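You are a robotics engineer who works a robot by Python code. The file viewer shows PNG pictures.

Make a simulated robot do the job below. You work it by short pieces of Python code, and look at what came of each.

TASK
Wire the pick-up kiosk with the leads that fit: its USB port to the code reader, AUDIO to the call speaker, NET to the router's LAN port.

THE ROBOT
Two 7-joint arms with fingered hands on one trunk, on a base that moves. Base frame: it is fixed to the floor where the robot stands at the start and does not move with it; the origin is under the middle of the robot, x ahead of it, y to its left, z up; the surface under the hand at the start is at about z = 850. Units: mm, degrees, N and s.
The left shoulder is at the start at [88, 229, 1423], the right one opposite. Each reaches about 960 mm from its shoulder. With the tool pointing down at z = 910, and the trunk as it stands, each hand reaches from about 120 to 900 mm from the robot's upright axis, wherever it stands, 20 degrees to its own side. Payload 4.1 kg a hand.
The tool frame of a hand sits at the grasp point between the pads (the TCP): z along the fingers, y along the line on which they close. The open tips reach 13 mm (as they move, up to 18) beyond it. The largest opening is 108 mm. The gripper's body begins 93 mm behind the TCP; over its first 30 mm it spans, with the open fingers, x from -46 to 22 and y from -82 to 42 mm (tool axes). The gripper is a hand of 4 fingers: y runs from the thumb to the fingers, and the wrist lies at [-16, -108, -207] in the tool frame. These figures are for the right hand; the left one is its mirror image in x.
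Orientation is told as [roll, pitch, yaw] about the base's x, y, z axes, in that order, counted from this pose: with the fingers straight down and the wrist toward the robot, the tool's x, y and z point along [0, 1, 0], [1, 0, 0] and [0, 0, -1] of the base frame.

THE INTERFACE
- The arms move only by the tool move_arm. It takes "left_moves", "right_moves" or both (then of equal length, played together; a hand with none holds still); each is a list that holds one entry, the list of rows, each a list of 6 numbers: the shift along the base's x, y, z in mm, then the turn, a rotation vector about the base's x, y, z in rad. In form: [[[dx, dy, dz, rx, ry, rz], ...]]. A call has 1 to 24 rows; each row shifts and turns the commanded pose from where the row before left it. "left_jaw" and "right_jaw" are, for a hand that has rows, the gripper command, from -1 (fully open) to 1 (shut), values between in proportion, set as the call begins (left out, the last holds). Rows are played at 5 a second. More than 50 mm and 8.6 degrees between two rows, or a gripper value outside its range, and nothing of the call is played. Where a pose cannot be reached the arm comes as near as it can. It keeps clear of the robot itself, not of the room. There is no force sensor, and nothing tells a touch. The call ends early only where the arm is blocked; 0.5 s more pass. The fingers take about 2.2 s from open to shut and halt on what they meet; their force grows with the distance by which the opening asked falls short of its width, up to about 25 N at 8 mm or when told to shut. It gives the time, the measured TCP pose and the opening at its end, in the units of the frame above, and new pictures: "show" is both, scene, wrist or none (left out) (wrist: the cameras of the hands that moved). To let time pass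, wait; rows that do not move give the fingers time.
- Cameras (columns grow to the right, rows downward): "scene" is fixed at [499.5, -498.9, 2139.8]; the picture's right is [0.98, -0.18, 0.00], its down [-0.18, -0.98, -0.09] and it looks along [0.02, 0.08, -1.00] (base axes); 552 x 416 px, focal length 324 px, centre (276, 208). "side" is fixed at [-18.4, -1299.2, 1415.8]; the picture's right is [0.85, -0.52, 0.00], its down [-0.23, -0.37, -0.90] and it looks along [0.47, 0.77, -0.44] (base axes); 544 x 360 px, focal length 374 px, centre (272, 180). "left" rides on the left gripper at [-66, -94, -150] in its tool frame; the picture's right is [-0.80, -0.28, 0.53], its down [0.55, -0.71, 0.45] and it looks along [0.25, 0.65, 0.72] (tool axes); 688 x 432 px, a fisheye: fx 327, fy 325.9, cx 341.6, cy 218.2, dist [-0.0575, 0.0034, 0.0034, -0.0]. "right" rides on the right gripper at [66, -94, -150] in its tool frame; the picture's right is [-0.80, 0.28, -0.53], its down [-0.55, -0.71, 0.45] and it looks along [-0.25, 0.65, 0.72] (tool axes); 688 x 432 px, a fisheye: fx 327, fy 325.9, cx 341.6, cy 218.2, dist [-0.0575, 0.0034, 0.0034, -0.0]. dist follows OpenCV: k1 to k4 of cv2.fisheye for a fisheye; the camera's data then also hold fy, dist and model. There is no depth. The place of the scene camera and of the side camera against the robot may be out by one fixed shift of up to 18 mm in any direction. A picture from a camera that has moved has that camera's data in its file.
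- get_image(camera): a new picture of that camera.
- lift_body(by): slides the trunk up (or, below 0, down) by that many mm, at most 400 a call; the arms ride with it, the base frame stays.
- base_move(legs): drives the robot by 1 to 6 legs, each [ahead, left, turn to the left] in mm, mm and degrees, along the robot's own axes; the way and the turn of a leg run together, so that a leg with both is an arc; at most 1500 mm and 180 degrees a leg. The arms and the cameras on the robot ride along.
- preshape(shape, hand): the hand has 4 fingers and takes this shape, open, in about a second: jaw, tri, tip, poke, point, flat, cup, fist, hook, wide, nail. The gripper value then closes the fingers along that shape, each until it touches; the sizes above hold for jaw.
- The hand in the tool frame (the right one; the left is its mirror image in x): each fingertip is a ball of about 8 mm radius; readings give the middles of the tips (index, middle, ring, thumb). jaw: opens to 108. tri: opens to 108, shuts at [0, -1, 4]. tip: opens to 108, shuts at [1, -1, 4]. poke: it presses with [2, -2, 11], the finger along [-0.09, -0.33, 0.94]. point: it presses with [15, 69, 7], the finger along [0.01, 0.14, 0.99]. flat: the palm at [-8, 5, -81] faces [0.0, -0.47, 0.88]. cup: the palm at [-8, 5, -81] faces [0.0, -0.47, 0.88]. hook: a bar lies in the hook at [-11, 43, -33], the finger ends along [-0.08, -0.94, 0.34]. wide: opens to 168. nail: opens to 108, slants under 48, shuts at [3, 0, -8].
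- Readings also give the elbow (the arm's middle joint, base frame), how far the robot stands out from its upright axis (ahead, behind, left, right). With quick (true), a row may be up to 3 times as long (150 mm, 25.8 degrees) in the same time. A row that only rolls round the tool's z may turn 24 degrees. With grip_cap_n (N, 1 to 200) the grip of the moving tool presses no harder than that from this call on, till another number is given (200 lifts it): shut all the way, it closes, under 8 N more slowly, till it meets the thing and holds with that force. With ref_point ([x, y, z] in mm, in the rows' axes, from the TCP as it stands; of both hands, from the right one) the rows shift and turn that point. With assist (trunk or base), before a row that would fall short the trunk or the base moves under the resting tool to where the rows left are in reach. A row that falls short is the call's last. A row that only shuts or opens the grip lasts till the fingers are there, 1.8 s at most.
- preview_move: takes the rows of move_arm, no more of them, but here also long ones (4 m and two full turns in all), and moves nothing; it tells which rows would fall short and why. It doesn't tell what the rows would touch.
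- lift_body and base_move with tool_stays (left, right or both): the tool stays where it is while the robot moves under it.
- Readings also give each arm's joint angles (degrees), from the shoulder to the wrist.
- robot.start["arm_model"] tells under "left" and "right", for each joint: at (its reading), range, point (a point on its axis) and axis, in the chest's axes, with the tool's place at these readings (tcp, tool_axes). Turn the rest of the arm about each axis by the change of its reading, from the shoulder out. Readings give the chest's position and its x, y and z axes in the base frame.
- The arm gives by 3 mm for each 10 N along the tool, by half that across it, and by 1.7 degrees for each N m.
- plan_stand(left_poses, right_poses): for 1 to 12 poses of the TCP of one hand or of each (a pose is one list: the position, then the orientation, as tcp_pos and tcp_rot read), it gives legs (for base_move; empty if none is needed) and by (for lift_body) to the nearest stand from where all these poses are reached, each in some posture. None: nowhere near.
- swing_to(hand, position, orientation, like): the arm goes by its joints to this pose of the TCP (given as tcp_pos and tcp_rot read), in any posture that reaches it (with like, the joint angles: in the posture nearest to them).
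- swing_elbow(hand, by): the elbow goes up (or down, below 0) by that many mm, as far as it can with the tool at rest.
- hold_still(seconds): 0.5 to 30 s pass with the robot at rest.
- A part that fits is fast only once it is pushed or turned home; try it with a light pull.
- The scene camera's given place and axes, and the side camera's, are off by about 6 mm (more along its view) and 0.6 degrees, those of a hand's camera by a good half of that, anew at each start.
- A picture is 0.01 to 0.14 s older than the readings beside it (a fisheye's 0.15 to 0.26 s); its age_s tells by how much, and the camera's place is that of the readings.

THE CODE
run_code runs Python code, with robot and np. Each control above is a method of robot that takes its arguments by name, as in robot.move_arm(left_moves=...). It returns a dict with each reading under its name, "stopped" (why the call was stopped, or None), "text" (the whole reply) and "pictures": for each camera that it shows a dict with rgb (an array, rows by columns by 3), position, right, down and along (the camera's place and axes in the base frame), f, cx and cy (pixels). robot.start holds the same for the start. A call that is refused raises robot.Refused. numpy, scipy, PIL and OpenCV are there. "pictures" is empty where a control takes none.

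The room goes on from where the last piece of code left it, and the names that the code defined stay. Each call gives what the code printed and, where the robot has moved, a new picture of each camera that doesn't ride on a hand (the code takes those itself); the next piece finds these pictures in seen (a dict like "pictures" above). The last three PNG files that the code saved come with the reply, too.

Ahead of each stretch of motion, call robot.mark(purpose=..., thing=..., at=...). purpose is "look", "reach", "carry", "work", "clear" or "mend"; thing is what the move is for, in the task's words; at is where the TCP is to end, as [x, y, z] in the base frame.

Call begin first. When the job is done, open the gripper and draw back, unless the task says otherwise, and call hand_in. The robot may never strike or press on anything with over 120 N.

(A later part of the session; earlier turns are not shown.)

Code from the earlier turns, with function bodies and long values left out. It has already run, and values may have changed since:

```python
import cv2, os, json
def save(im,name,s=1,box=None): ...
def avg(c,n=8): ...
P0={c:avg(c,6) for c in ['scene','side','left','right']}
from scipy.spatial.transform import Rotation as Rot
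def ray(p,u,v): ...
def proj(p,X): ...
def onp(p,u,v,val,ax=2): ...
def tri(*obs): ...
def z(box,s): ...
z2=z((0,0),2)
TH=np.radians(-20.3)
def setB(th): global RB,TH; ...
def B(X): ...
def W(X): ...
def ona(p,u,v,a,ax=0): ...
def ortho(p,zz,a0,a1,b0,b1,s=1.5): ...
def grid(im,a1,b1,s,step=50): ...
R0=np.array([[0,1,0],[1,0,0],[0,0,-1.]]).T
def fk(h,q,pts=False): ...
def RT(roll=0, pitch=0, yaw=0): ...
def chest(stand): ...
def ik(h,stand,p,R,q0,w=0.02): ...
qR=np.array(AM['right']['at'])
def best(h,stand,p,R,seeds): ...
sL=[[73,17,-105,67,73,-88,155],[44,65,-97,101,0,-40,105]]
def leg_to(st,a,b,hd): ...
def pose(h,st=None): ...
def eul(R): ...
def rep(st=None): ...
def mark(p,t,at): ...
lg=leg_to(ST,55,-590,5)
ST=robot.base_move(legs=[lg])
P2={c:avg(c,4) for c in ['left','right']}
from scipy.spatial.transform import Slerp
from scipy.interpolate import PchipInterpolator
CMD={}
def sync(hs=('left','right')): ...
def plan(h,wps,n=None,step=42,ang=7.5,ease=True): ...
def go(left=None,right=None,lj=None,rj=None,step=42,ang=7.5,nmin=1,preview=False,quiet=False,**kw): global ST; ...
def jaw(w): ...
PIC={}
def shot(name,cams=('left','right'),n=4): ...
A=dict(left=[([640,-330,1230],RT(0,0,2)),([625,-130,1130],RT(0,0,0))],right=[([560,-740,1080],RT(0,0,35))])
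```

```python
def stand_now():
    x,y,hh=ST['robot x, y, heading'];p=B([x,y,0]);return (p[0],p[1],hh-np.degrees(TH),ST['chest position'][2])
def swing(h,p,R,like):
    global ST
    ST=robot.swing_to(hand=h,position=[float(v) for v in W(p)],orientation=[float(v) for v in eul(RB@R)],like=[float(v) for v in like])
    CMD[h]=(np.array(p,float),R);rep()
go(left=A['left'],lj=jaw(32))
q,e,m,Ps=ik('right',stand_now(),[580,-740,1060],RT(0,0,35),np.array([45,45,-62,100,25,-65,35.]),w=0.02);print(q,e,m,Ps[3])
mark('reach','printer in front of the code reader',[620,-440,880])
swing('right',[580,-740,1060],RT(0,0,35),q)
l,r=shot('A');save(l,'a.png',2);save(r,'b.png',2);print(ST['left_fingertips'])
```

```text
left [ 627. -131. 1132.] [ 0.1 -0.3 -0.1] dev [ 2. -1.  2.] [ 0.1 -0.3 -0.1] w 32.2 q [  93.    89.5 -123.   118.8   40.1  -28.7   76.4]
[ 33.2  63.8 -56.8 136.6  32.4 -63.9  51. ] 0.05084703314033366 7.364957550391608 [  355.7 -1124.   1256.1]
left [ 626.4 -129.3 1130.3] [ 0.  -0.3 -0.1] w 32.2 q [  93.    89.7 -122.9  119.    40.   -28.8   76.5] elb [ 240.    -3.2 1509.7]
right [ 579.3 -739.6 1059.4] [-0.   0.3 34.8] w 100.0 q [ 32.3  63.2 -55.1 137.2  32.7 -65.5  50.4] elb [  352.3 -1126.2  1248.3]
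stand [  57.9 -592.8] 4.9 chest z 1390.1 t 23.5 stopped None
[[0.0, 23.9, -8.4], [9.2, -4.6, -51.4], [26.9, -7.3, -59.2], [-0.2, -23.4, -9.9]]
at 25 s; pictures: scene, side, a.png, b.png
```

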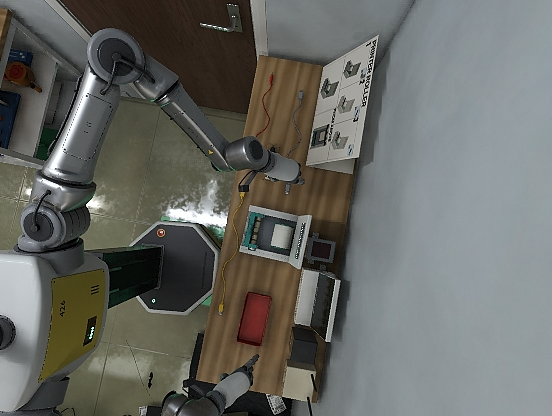

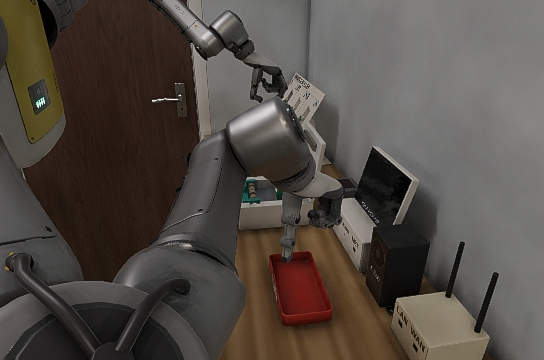

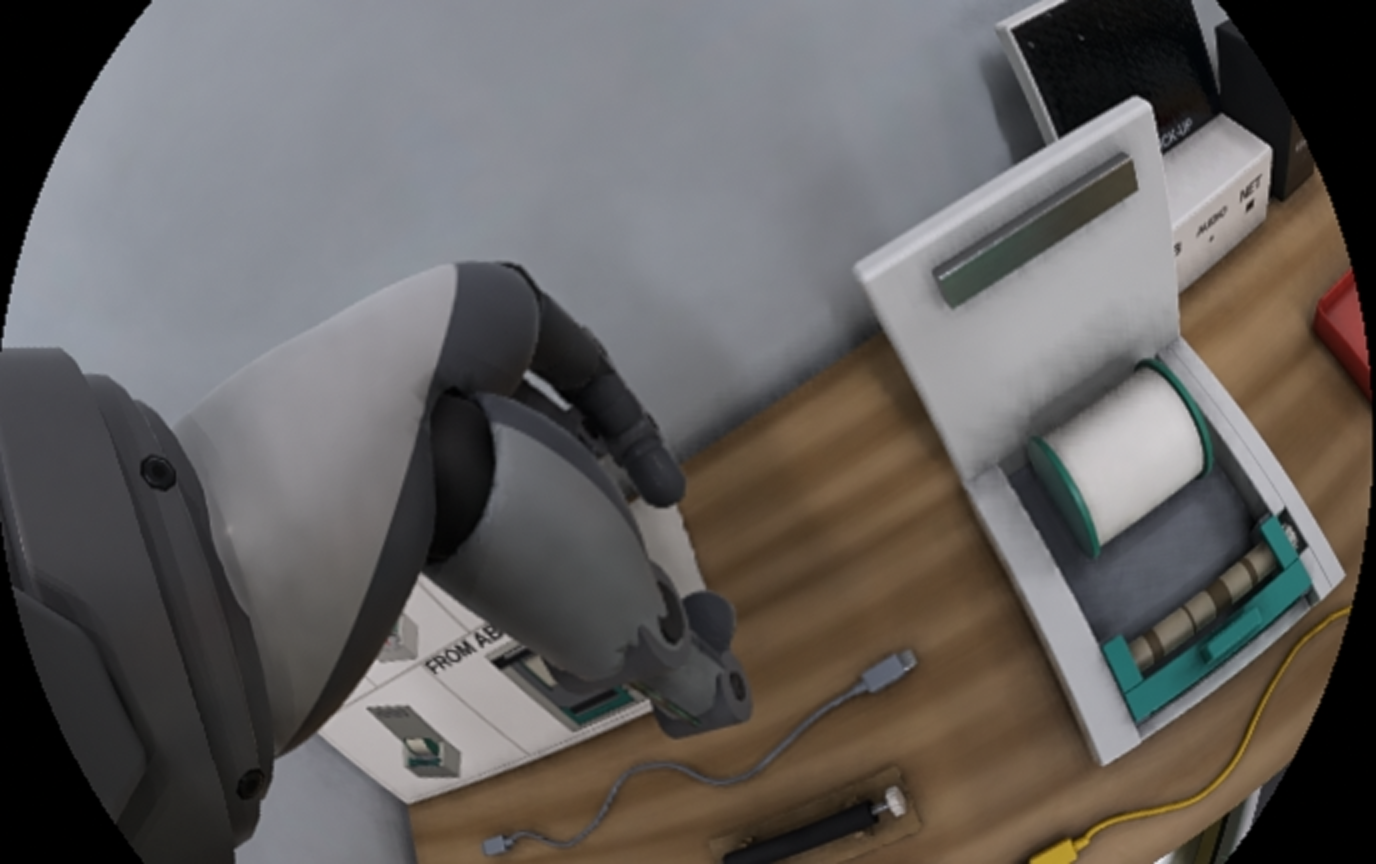

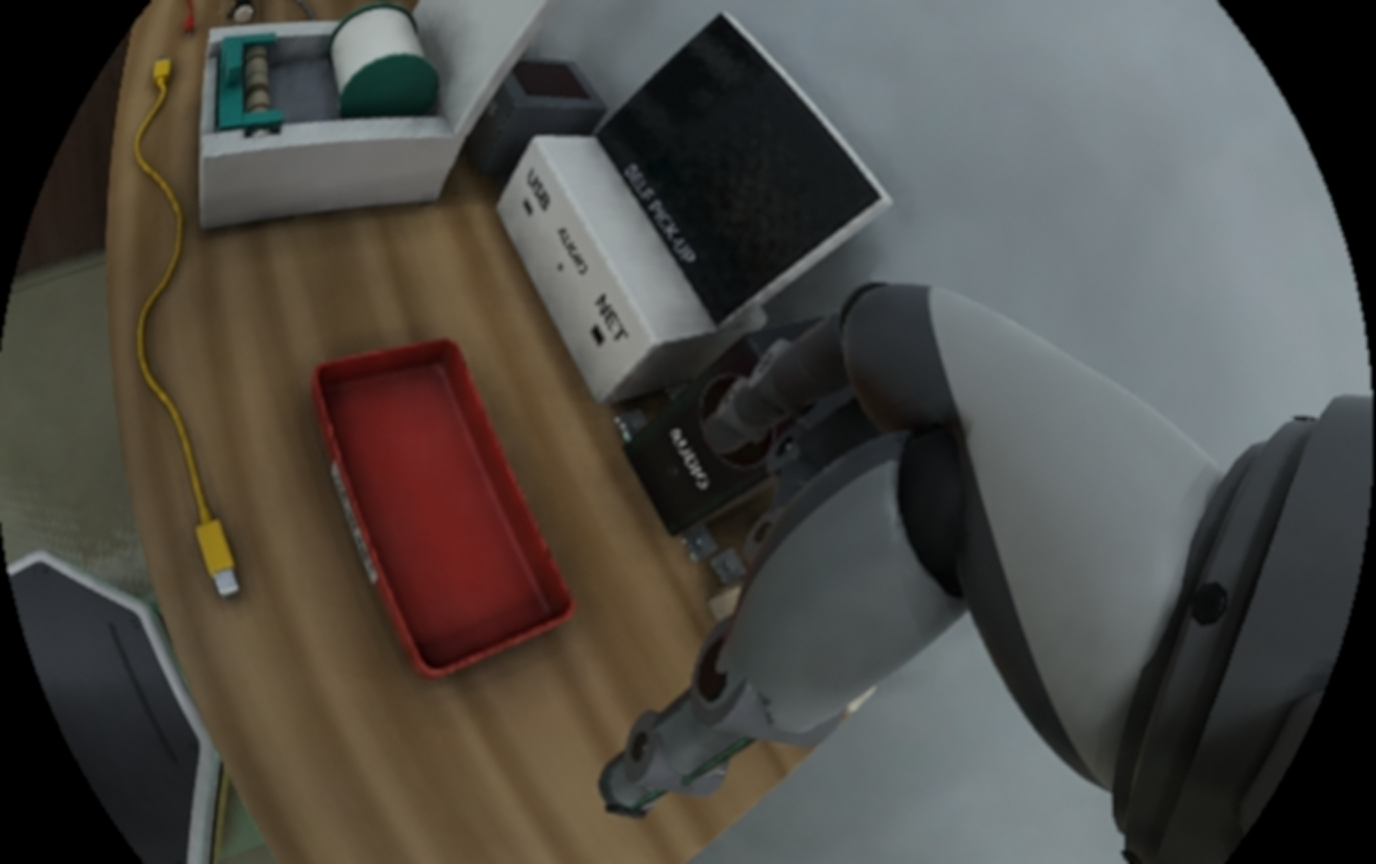

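```python
l=PIC['Al']
for uv in [(915,657),(902,662),(867,682),(850,692)]: print(B(onp(l,*z2(*uv),856)))
ST=robot.preshape(shape='fist',hand='right');print(ST['right_fingertips'])
mark('reach','USB lead',[644,-114,858])
go(left=[([640,-116,915],RT(0,0,0))],right=[([610,-580,990],RT(0,0,60))],step=35)
l,r=shot('B');save(l,'a.png',2);save(r,'b.png',2)
```

```text
[ 641.8 -140.5  856. ]
[ 643.3 -131.2  856. ]
[ 643.  -103.9  856. ]
[642.4 -90.4 856. ]
[[8.2, 17.5, -17.1], [-10.1, -7.6, -58.6], [-26.2, -10.3, -64.2], [9.0, 24.2, -29.2]]
left [ 637.8 -116.1  916.5] [ 0.  -0.3 -0.1] dev [-2.2 -0.1  1.5] [-0.  -0.3 -0.1] w 32.2 q [  54.2   72.9 -102.5   93.5    7.   -20.3   98.3]
right [ 606.3 -577.8  989.7] [-0.1  0.3 59.6] dev [-3.7  2.2 -0.3] [-0.3  0.1 -0.4] w 0.0 q [ 44.7  41.7 -67.6 117.2  38.8 -57.   29.5]
at 32 s; pictures: scene, side, a.png, b.png
```

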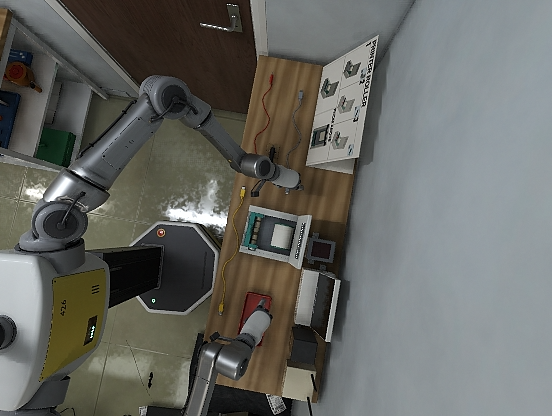

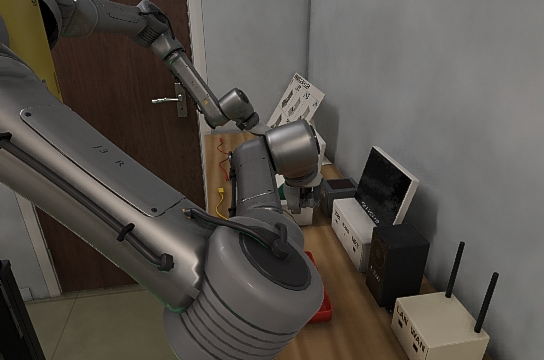

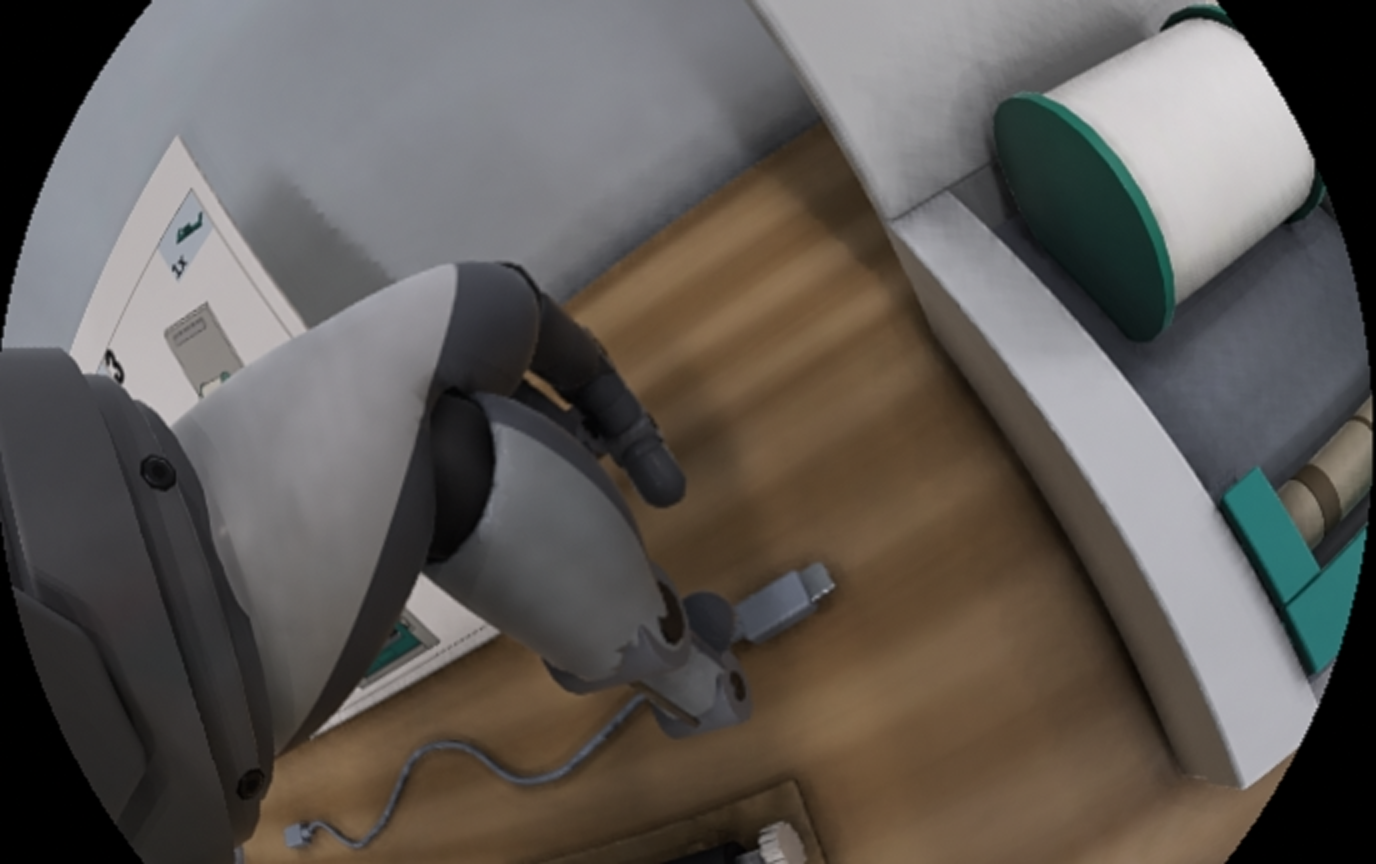

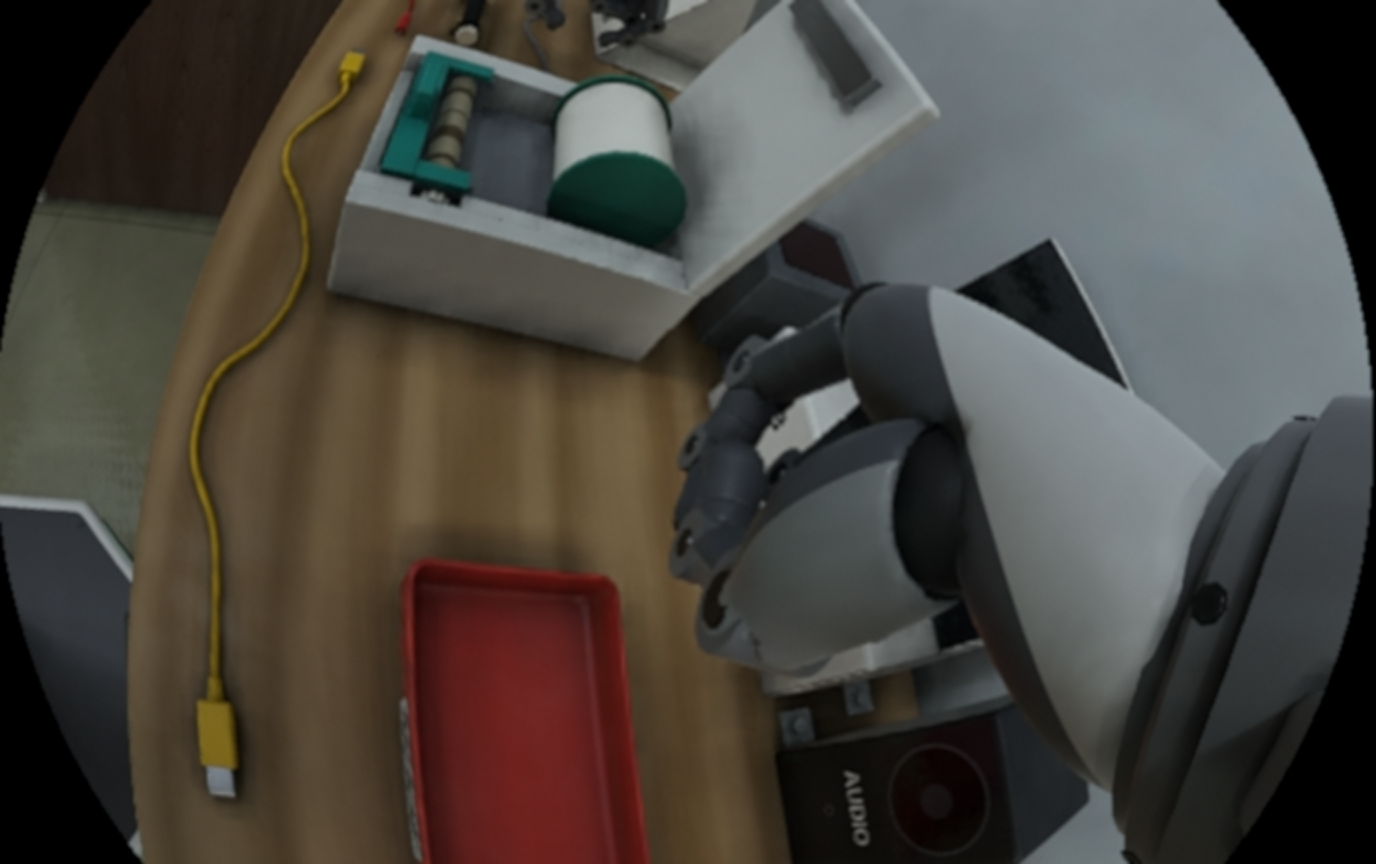

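```python
r=robot.get_image(camera='left');print(r.keys());print(r['text'])
l,rr=shot('B')
save(l,'a.png',12,(310,220,430,340))
save(PIC['Al'],'b.png',16,(410,305,480,365))
save(rr,'c.png',14,(80,330,140,410))
print(l['position'],PIC['Bl']['right'])
```

```text
dict_keys(['stopped', 'text', 'taken', 'pictures'])
taken
[ 448.4 -360.3 1066. ] [-0.5 -0.6 -0.5]
at 32 s; pictures: a.png, b.png, c.png
```

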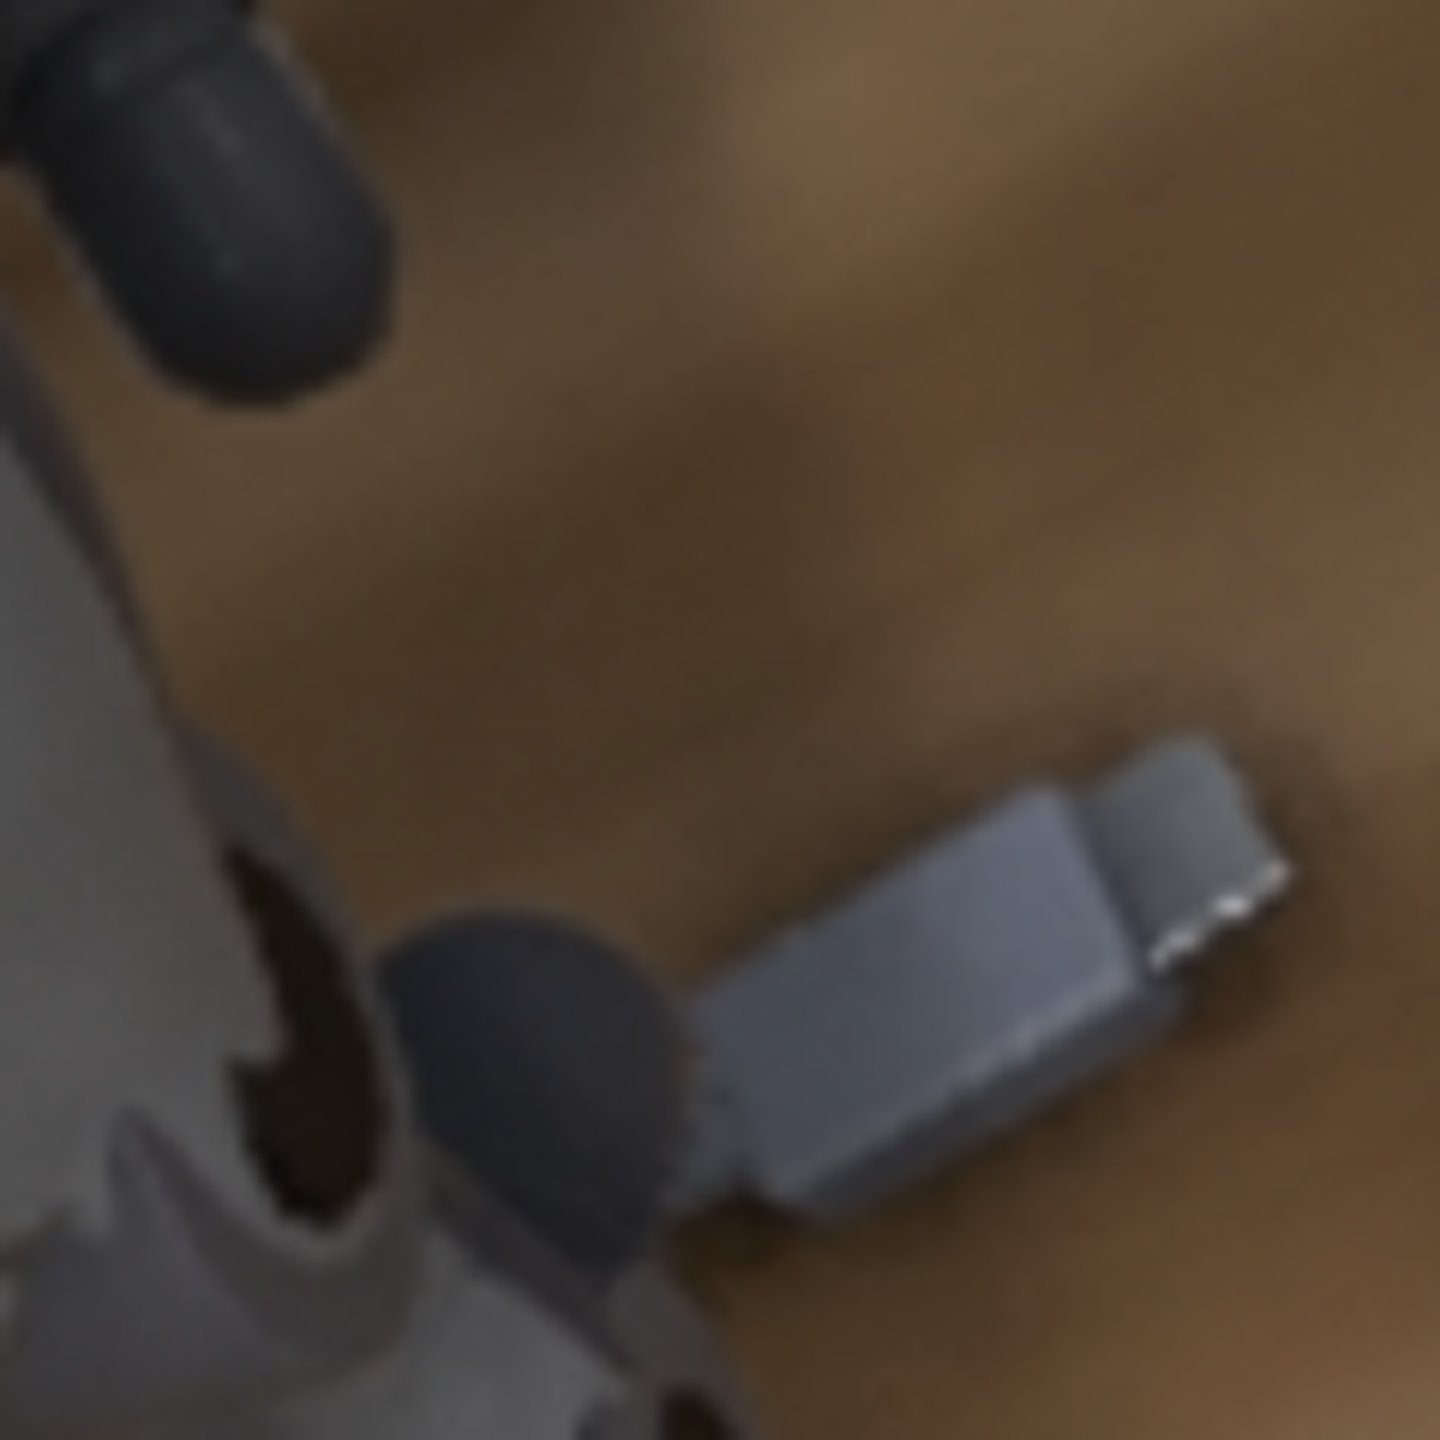

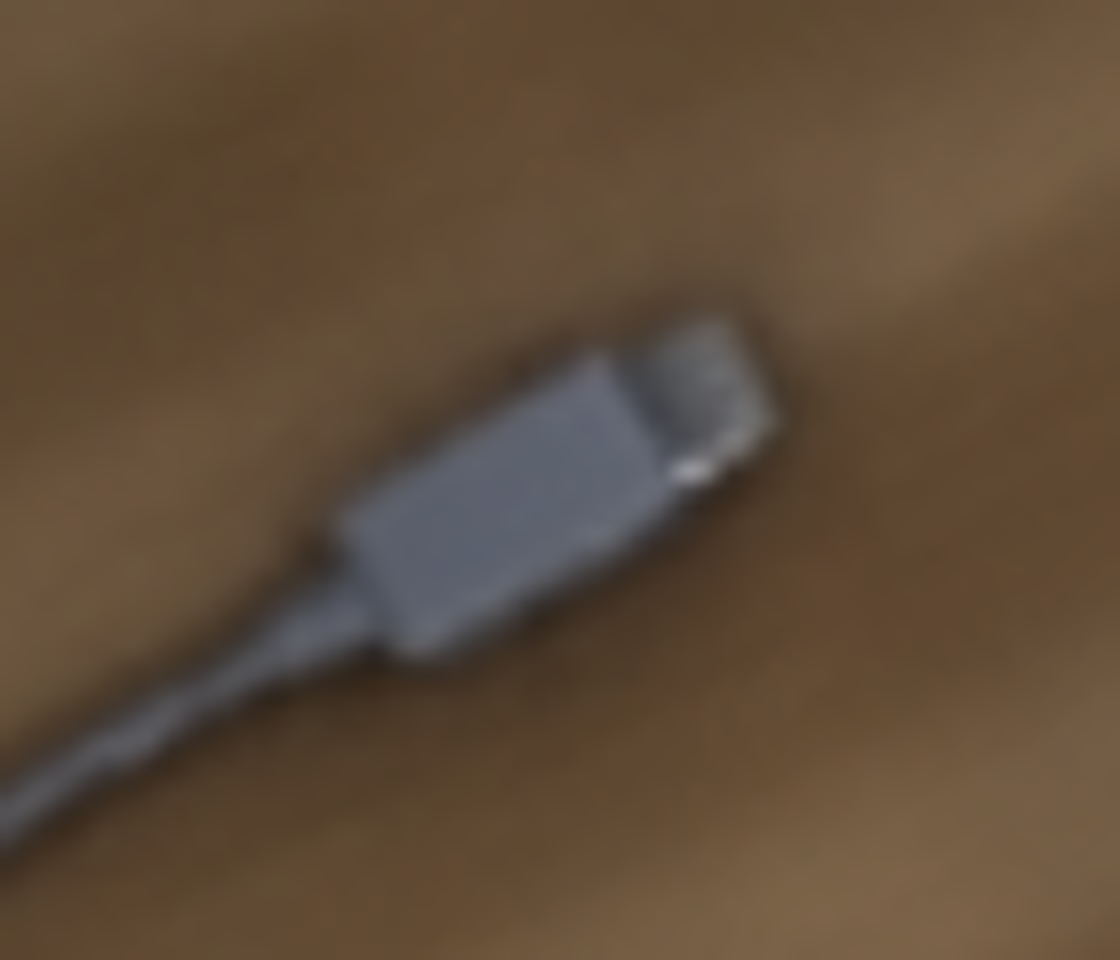

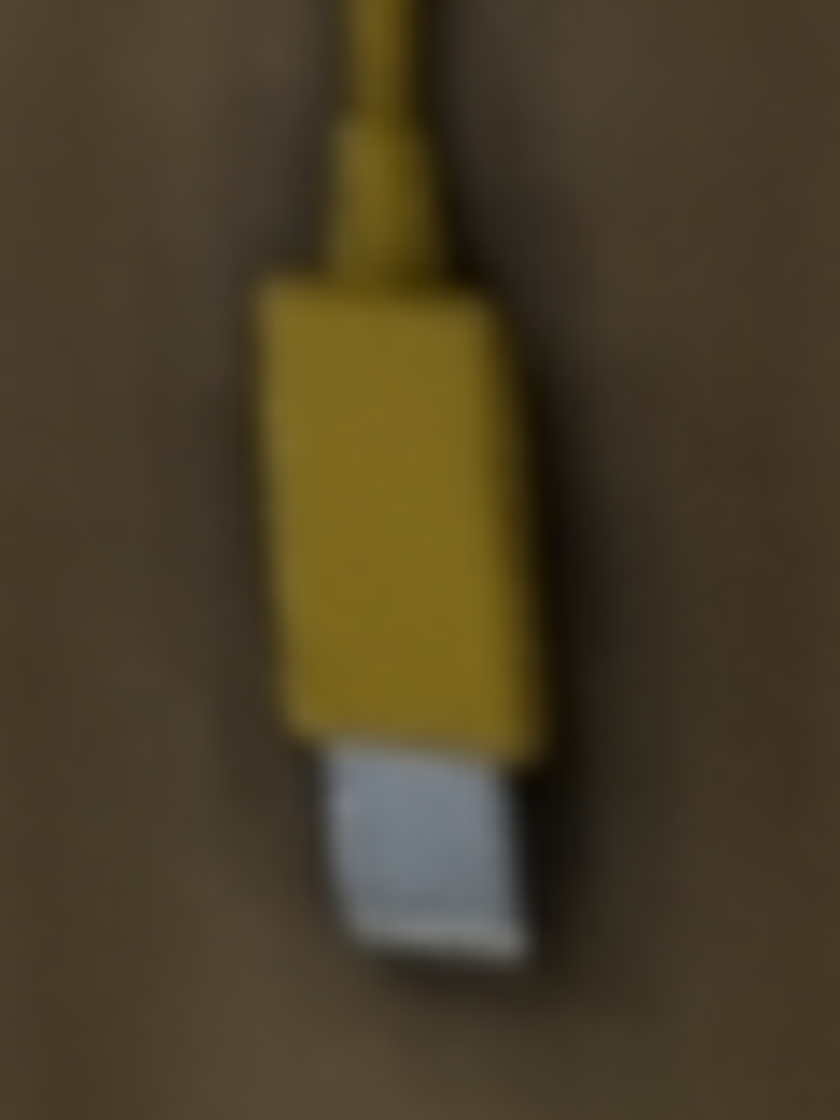

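```python
np.set_printoptions(precision=2)
MOUNT={}
for h,p in [('left',robot.start['pictures'].get('left',P0['left'])),('right',P0['right'])]:
    tp=np.array(robot.start[h+'_tcp_pos']);Rt=Rot.from_euler('xyz',robot.start[h+'_tcp_rot'],degrees=True).as_matrix()@R0
    Rc=np.array([p['right'],p['down'],p['along']]).T
    MOUNT[h]=(Rt.T@(p['position']-tp),Rt.T@Rc);print(h,MOUNT[h][0],np.round(MOUNT[h][1].T*100,2))
def tcp_of(p,h):
    Rc=np.array([p['right'],p['down'],p['along']]).T;Rt=Rc@MOUNT[h][1].T
    return p['position']-Rt@MOUNT[h][0],Rt
zB=z((310,220),12);zA=z((410,305),16)
l=PIC['Bl'];t,Rt=tcp_of(l,'left');print(B(t),eul(RB.T@Rt))
ft=np.array(ST['left_fingertips']);print(ft)
print('index pred',proj(l,t+Rt@ft[0]),'obs',zB(258,270));print('thumb pred',proj(l,t+Rt@ft[3]),'obs',zB(515,1088))
for n,b_,a_ in [('body front far top',(1045,778),(605,350)),('body front near top',(1145,975),(672,478)),('body rear near top',(788,1198),(398,650)),('tip far',(1205,730),(722,315))]:
    X,e=tri((PIC['Bl'],*zB(*b_)),(PIC['Al'],*zA(*a_)));print(n,B(X),e,B(onp(l,*zB(*b_),860)))
print('bottom near',B(onp(l,*zB(1183,1010),850)),B(onp(l,*zB(830,1230),850)))
print('tip',B(onp(l,*zB(1205,730),857.5)),B(onp(l,*zB(1280,872),857.5)),B(onp(l,*zB(1155,960),857.5)))
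```

```text
left [ -67.34  -92.78 -150.34] [[-79.76 -28.24  53.3 ]
 [ 54.92 -70.53  44.82]
 [ 24.93  65.03  71.77]]
right [  62.96  -93.26 -150.03] [[-79.59  28.41 -53.48]
 [-55.12 -70.55  44.55]
 [-25.07  64.94  71.8 ]]
[ 638.84 -114.97  916.  ] [ 0.04 -0.18 -0.04]
[[  0.   23.9  -8.4]
 [  9.2  -4.6 -51.4]
 [ 26.9  -7.3 -59.2]
 [ -0.2 -23.4  -9.9]]
index pred [323.16 248.76] obs (331.0416666666667, 242.04166666666666)
thumb pred [344.89 316.53] obs (352.4583333333333, 310.2083333333333)
body front far top [ 650.7  -130.1   858.41] [0.2, 0.2] [ 649.96 -130.65  860.  ]
body front near top [ 639.47 -128.98  850.36] [0.1, 0.1] [ 635.21 -131.24  860.  ]
body rear near top [ 638.07 -101.75  850.14] [0.2, 0.2] [ 633.99 -105.62  860.  ]
tip far [ 648.43 -140.04  857.24] [0.1, 0.1] [ 647.11 -140.74  860.  ]
bottom near [ 636.2  -130.02  850.  ] [ 634.91 -103.71  850.  ]
tip [ 648.35 -140.24  857.5 ] [ 637.62 -140.61  857.5 ] [ 636.82 -131.55  857.5 ]
at 32 s; pictures: none, as the robot has not moved
```

```python
def fresh(t=0.5):
    global ST
    ST=robot.hold_still(seconds=t)
go(left=[([643.5,-111,880],RT(0,0,2)),([643.5,-111,860],None)],lj=jaw(28),step=15)
print(ST['left_fingertips'])
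l,=shot('C',['left']);t,Rt=tcp_of(l,'left');print(B(t),eul(RB.T@Rt))
save(l,'a.png',12,(300,220,420,340))
```

```text
left [ 641.77 -109.55  861.2 ] [-0.2  0.   1.9] dev [-1.73  1.45  1.2 ] [-0.2  -0.01 -0.1 ] w 29.3 q [ 47.   66.4 -98.   83.    2.  -17.9 102.1]
[[-1.6, 22.1, -8.1], [9.4, -3.6, -51.3], [26.9, -8.5, -59.7], [0.1, -23.1, -9.2]]
[ 642.27 -108.04  859.97] [-0.26 -0.02  1.96]
at 34 s; pictures: scene, side, a.png
```

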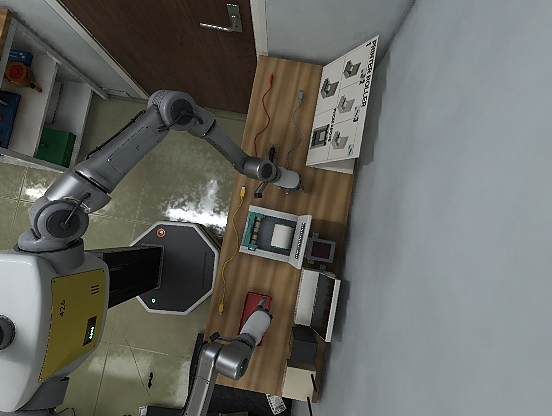

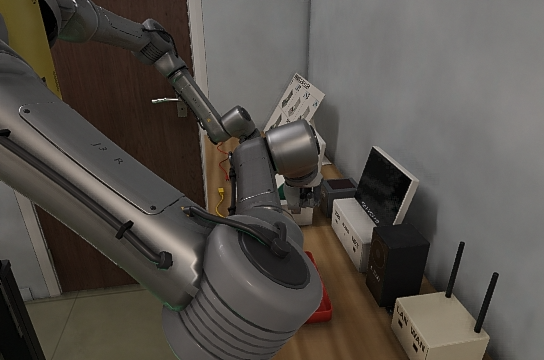

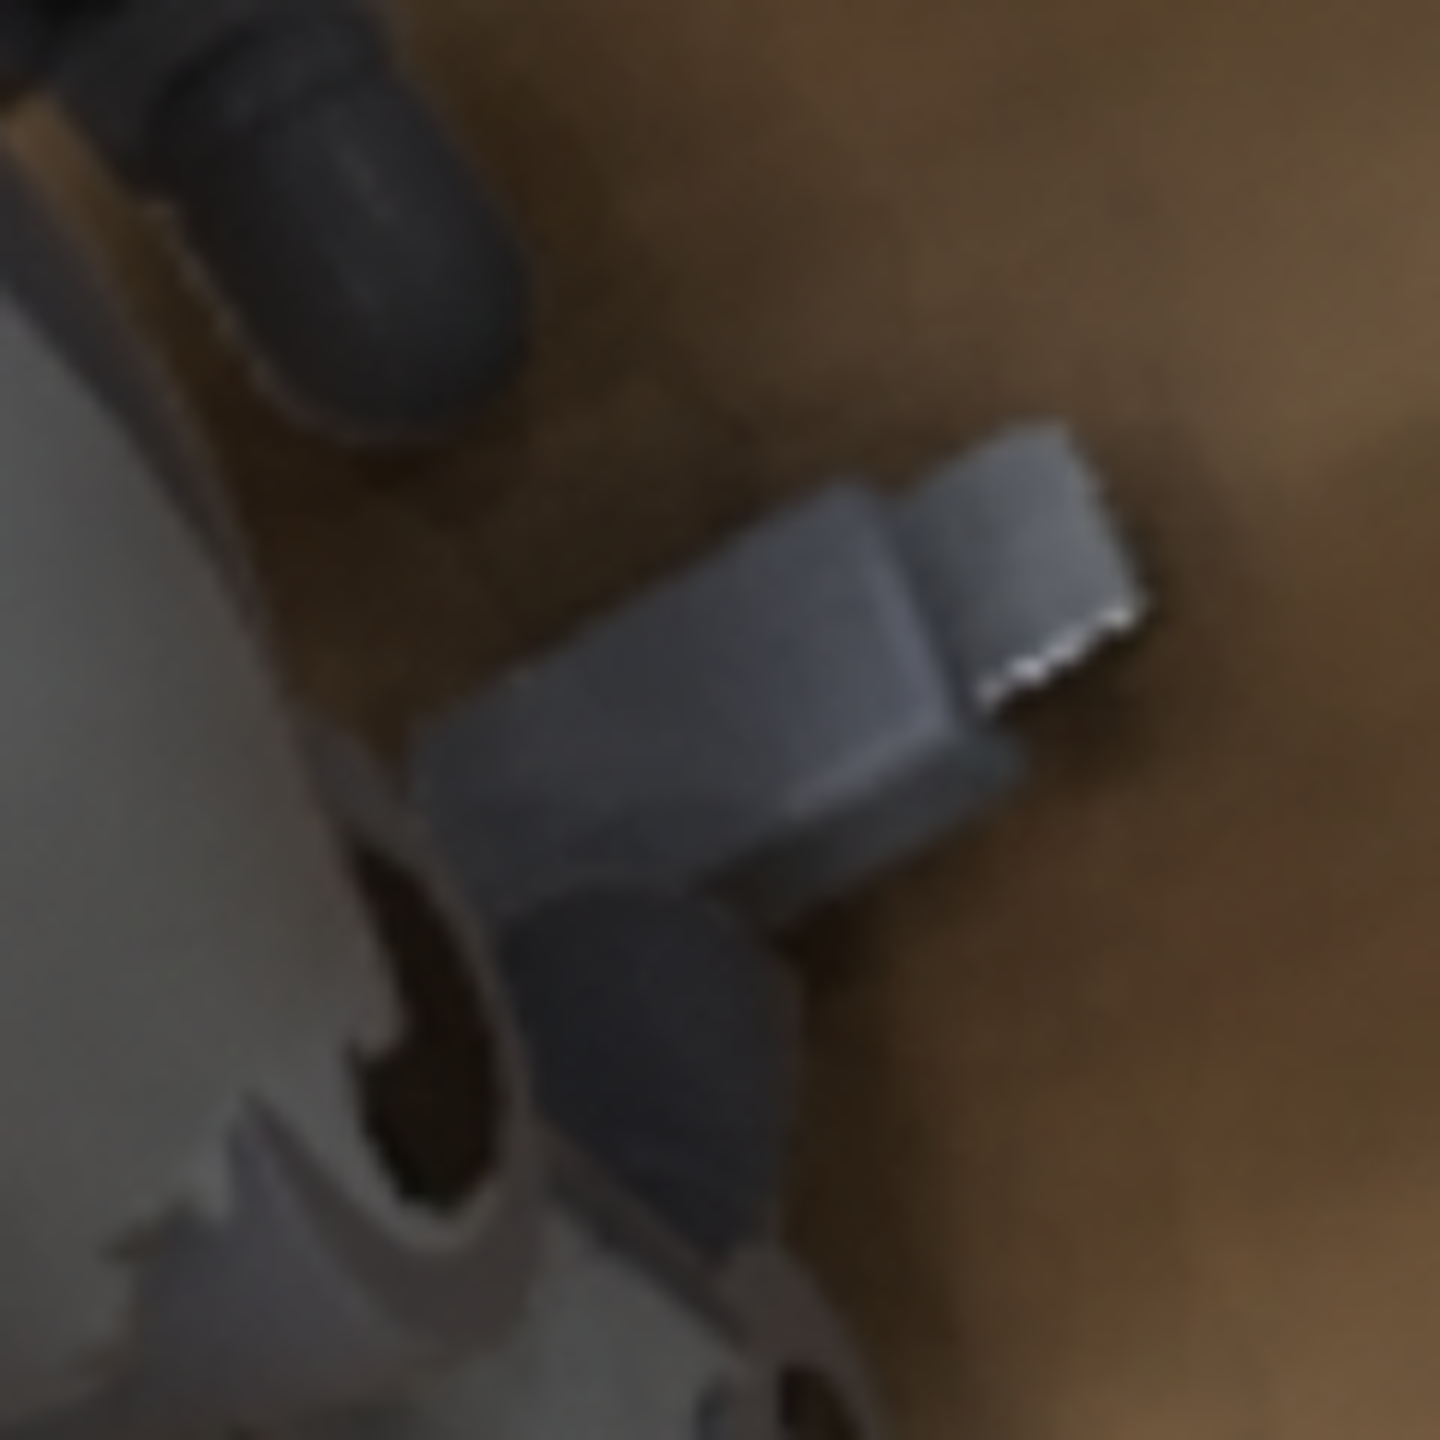

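```python
def orth(M):
    U,_,V=np.linalg.svd(M);return U@V
NOM={'left':(np.array([-66,-94,-150.]),orth(np.array([[-.80,-.28,.53],[.55,-.71,.45],[.25,.65,.72]]).T)),'right':(np.array([66,-94,-150.]),orth(np.array([[-.80,.28,-.53],[-.55,-.71,.45],[-.25,.65,.72]]).T))}
for h in NOM: print(np.degrees(Rot.from_matrix(NOM[h][1]@orth(MOUNT[h][1]).T).as_rotvec()))
MOUNT={h:(NOM[h][0],orth(MOUNT[h][1])) for h in NOM}
def toolcam(p,h):
    q=dict(p);t,R=MOUNT[h];q['position']=t;q['right'],q['down'],q['along']=R.T;return q
zC=z((300,220),12);tc=toolcam(l,'left');t,Rt=tcp_of(l,'left');print(B(t))
print('index',onp(tc,*zC(385,300),-8.3),'thumb',onp(tc,*zC(630,1048),-9.6))
print('B index',onp(tc,*zB(258,270),-8.4),'thumb',onp(tc,*zB(515,1088),-9.9))
for uv in [(852,475),(957,720),(410,735)]: print('top',onp(tc,*zC(*uv),t[2]-859.5))
print('bot',onp(tc,*zC(1030,765),t[2]-850))
for n,b_,a_,c_ in [('body front far top',(1045,778),(605,350),(852,475)),('tip far',(1205,730),(722,315),(1057,418))]:
    X,e=tri((PIC['Bl'],*zB(*b_)),(PIC['Al'],*zA(*a_)),(PIC['Cl'],*zC(*c_)));print(n,B(X),e)
```

```text
[ 0.06 -0.12 -0.15]
[-0.03  0.29  0.2 ]
[ 643.53 -109.33  860.32]
index [-4.87 21.59 -8.3 ] thumb [ -4.5  -21.71  -9.6 ]
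B index [-5.09 23.35 -8.4 ] thumb [ -4.23 -23.69  -9.9 ]
top [-20.56   4.27   0.82]
top [-20.57 -10.13   0.82]
top [5.59 4.98 0.82]
bot [-20.15  -9.06  10.32]
body front far top [ 651.24 -129.33  856.27] [0.7, 0.3, 0.9]
tip far [ 649.24 -139.28  854.39] [0.7, 0.3, 0.8]
at 34 s; pictures: none, as the robot has not moved
```

```python
def cur(h,pr=True):
    p=robot.get_image(camera=h)['pictures'][h];t,Rt=tcp_of(p,h);t=B(t);Rt=RB.T@Rt
    if pr: print(' cam-derived',h,t,eul(Rt),'dev',t-CMD[h][0])
    return t,Rt
for zz in [851,848]:
    go(left=[([641.5,-109,zz],None)],step=8,quiet=True);cur('left');print(pose('left')[0],ST['left_fingertips'],ST['left_width'])
```

```text
cam-derived left [ 642.63 -109.26  852.6 ] [-0.29  0.11  1.93] dev [ 1.13 -0.26  1.6 ]
[ 641.71 -108.83  852.9 ] [[-1.6, 22.1, -8.1], [9.4, -3.6, -51.3], [26.9, -8.5, -59.7], [0.1, -23.1, -9.2]] 29.3
 cam-derived left [ 642.54 -107.94  851.63] [-0.25 -0.08  1.94] dev [1.04 1.06 3.63]
[ 640.99 -108.88  849.9 ] [[-1.6, 22.1, -8.1], [9.4, -3.6, -51.3], [26.9, -8.5, -59.7], [0.1, -23.1, -9.2]] 29.6
at 35 s; pictures: scene, side
```

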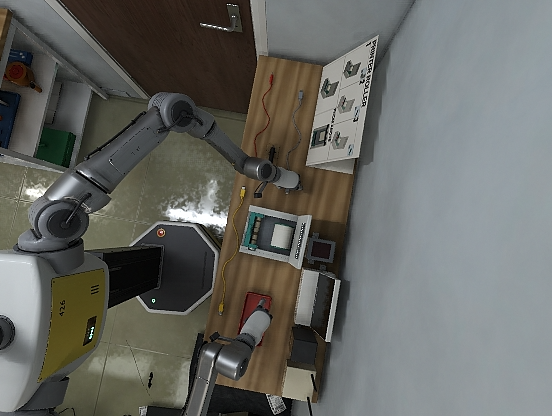

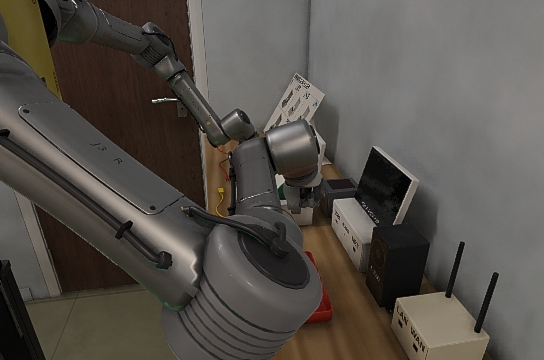

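```python
l,=shot('D',['left']);save(l,'a.png',12,(300,220,420,340))
```

```text
at 35 s; pictures: a.png
```

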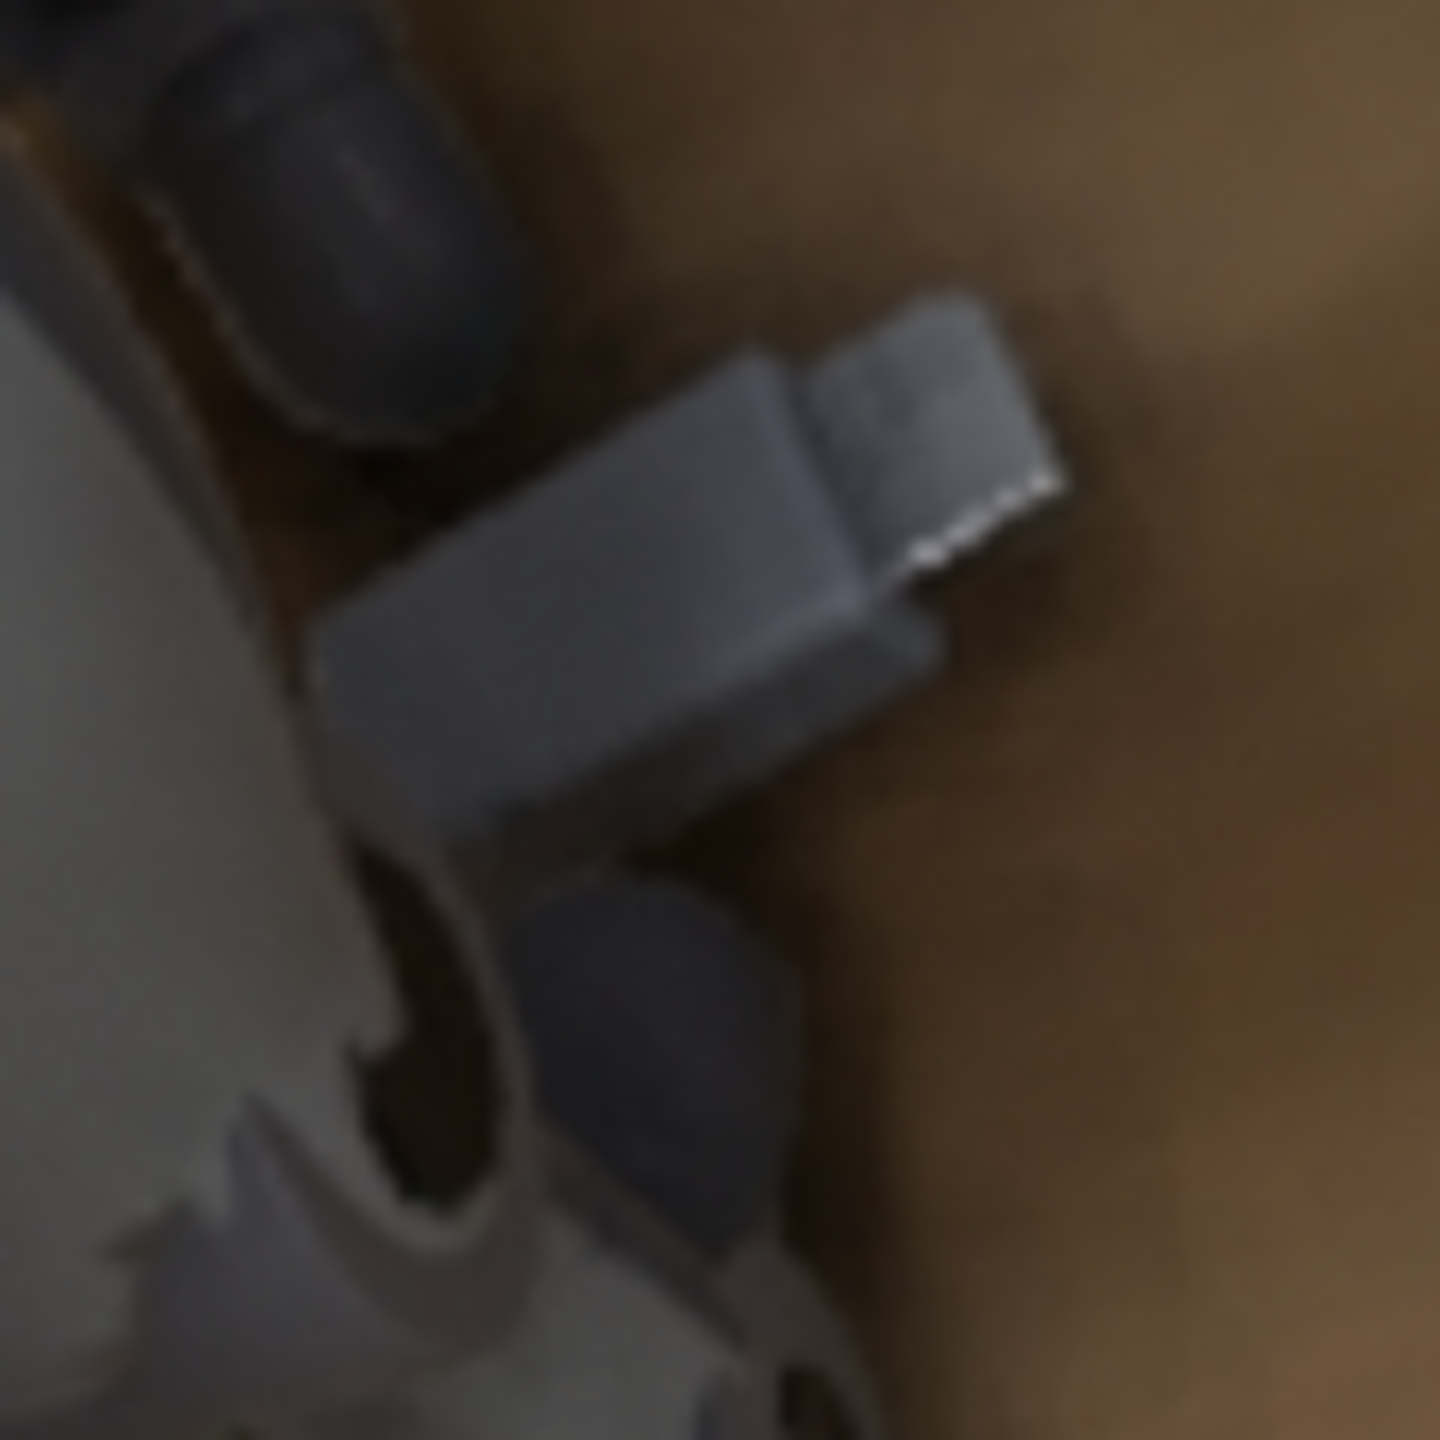

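```python
for zt in [-7,-9,-11]:
    print(zt,[onp(tc,*zC(*uv),zt) for uv in [(752,343),(868,597),(305,630)]],onp(tc,*zC(948,650),zt+9.5))
def shift(p,q,box):
    a=cv2.cvtColor(p['rgb'],cv2.COLOR_RGB2GRAY).astype(np.float32);b=cv2.cvtColor(q['rgb'],cv2.COLOR_RGB2GRAY).astype(np.float32)
    m=np.zeros(a.shape,np.uint8);m[box[1]:box[3],box[0]:box[2]]=1
    w=np.array([[1,0,box[0]],[0,1,box[1]]],np.float32)
    cc,w=cv2.findTransformECC(a[box[1]:box[3],box[0]:box[2]],b,w,cv2.MOTION_TRANSLATION,(3,100,1e-5),None,1)
    return w[:,2]-box[:2],round(cc,3)
print('thumb',shift(PIC['Cl'],PIC['Dl'],(335,325,372,366)),'index',shift(PIC['Cl'],PIC['Dl'],(300,205,335,245)))
```

```text
-7 [array([-21.  ,   8.33,  -7.  ]), array([-21.38,  -6.76,  -7.  ]), array([ 5.43,  8.22, -7.  ])] [-20.99  -5.74   2.5 ]
-9 [array([-21.63,   6.9 ,  -9.  ]), array([-22.01,  -7.98,  -9.  ]), array([ 4.43,  6.79, -9.  ])] [-21.58  -6.89   0.5 ]
-11 [array([-22.26,   5.47, -11.  ]), array([-22.63,  -9.2 , -11.  ]), array([  3.43,   5.36, -11.  ])] [-22.17  -8.05  -1.5 ]
thumb (array([-0.  , -0.08]), 0.978) index (array([-0.71, -0.12]), 0.889)
at 35 s; pictures: none, as the robot has not moved
```

```python
go(left=[([641.5,-109,848.5],None)],lj=1.0,grip_cap_n=6);print(ST['left_fingertips'])
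l,=shot('E',['left']);save(l,'a.png',12,(300,220,420,340))
go(left=[([641.5,-109,880],None)],lj=1.0,grip_cap_n=25,step=8);print(ST['left_fingertips'])
l,=shot('F',['left']);save(l,'b.png',12,(300,220,420,340))
```

```text
left [ 640.07 -109.01  850.8 ] [-0.2  0.   1.9] dev [-1.43 -0.01  2.3 ] [-0.2  -0.01 -0.1 ] w 13.4 q [ 45.4  65.5 -96.7  81.6   1.1 -17.4 102. ]
[[-3.3, 13.9, -8.1], [9.0, -4.3, -56.1], [26.8, -7.6, -64.3], [-1.3, -13.9, -8.8]]
left [ 640.11 -109.1   882.4 ] [-0.2  0.   1.9] dev [-1.39 -0.1   2.4 ] [-0.2  -0.01 -0.1 ] w 11.3 q [ 49.3  69.  -99.4  86.9   4.4 -19.  100.6]
[[-2.9, 14.2, -8.2], [9.0, -1.8, -63.0], [27.1, -4.6, -71.6], [-0.6, -13.0, -8.9]]
at 38 s; pictures: scene, side, a.png, b.png
```

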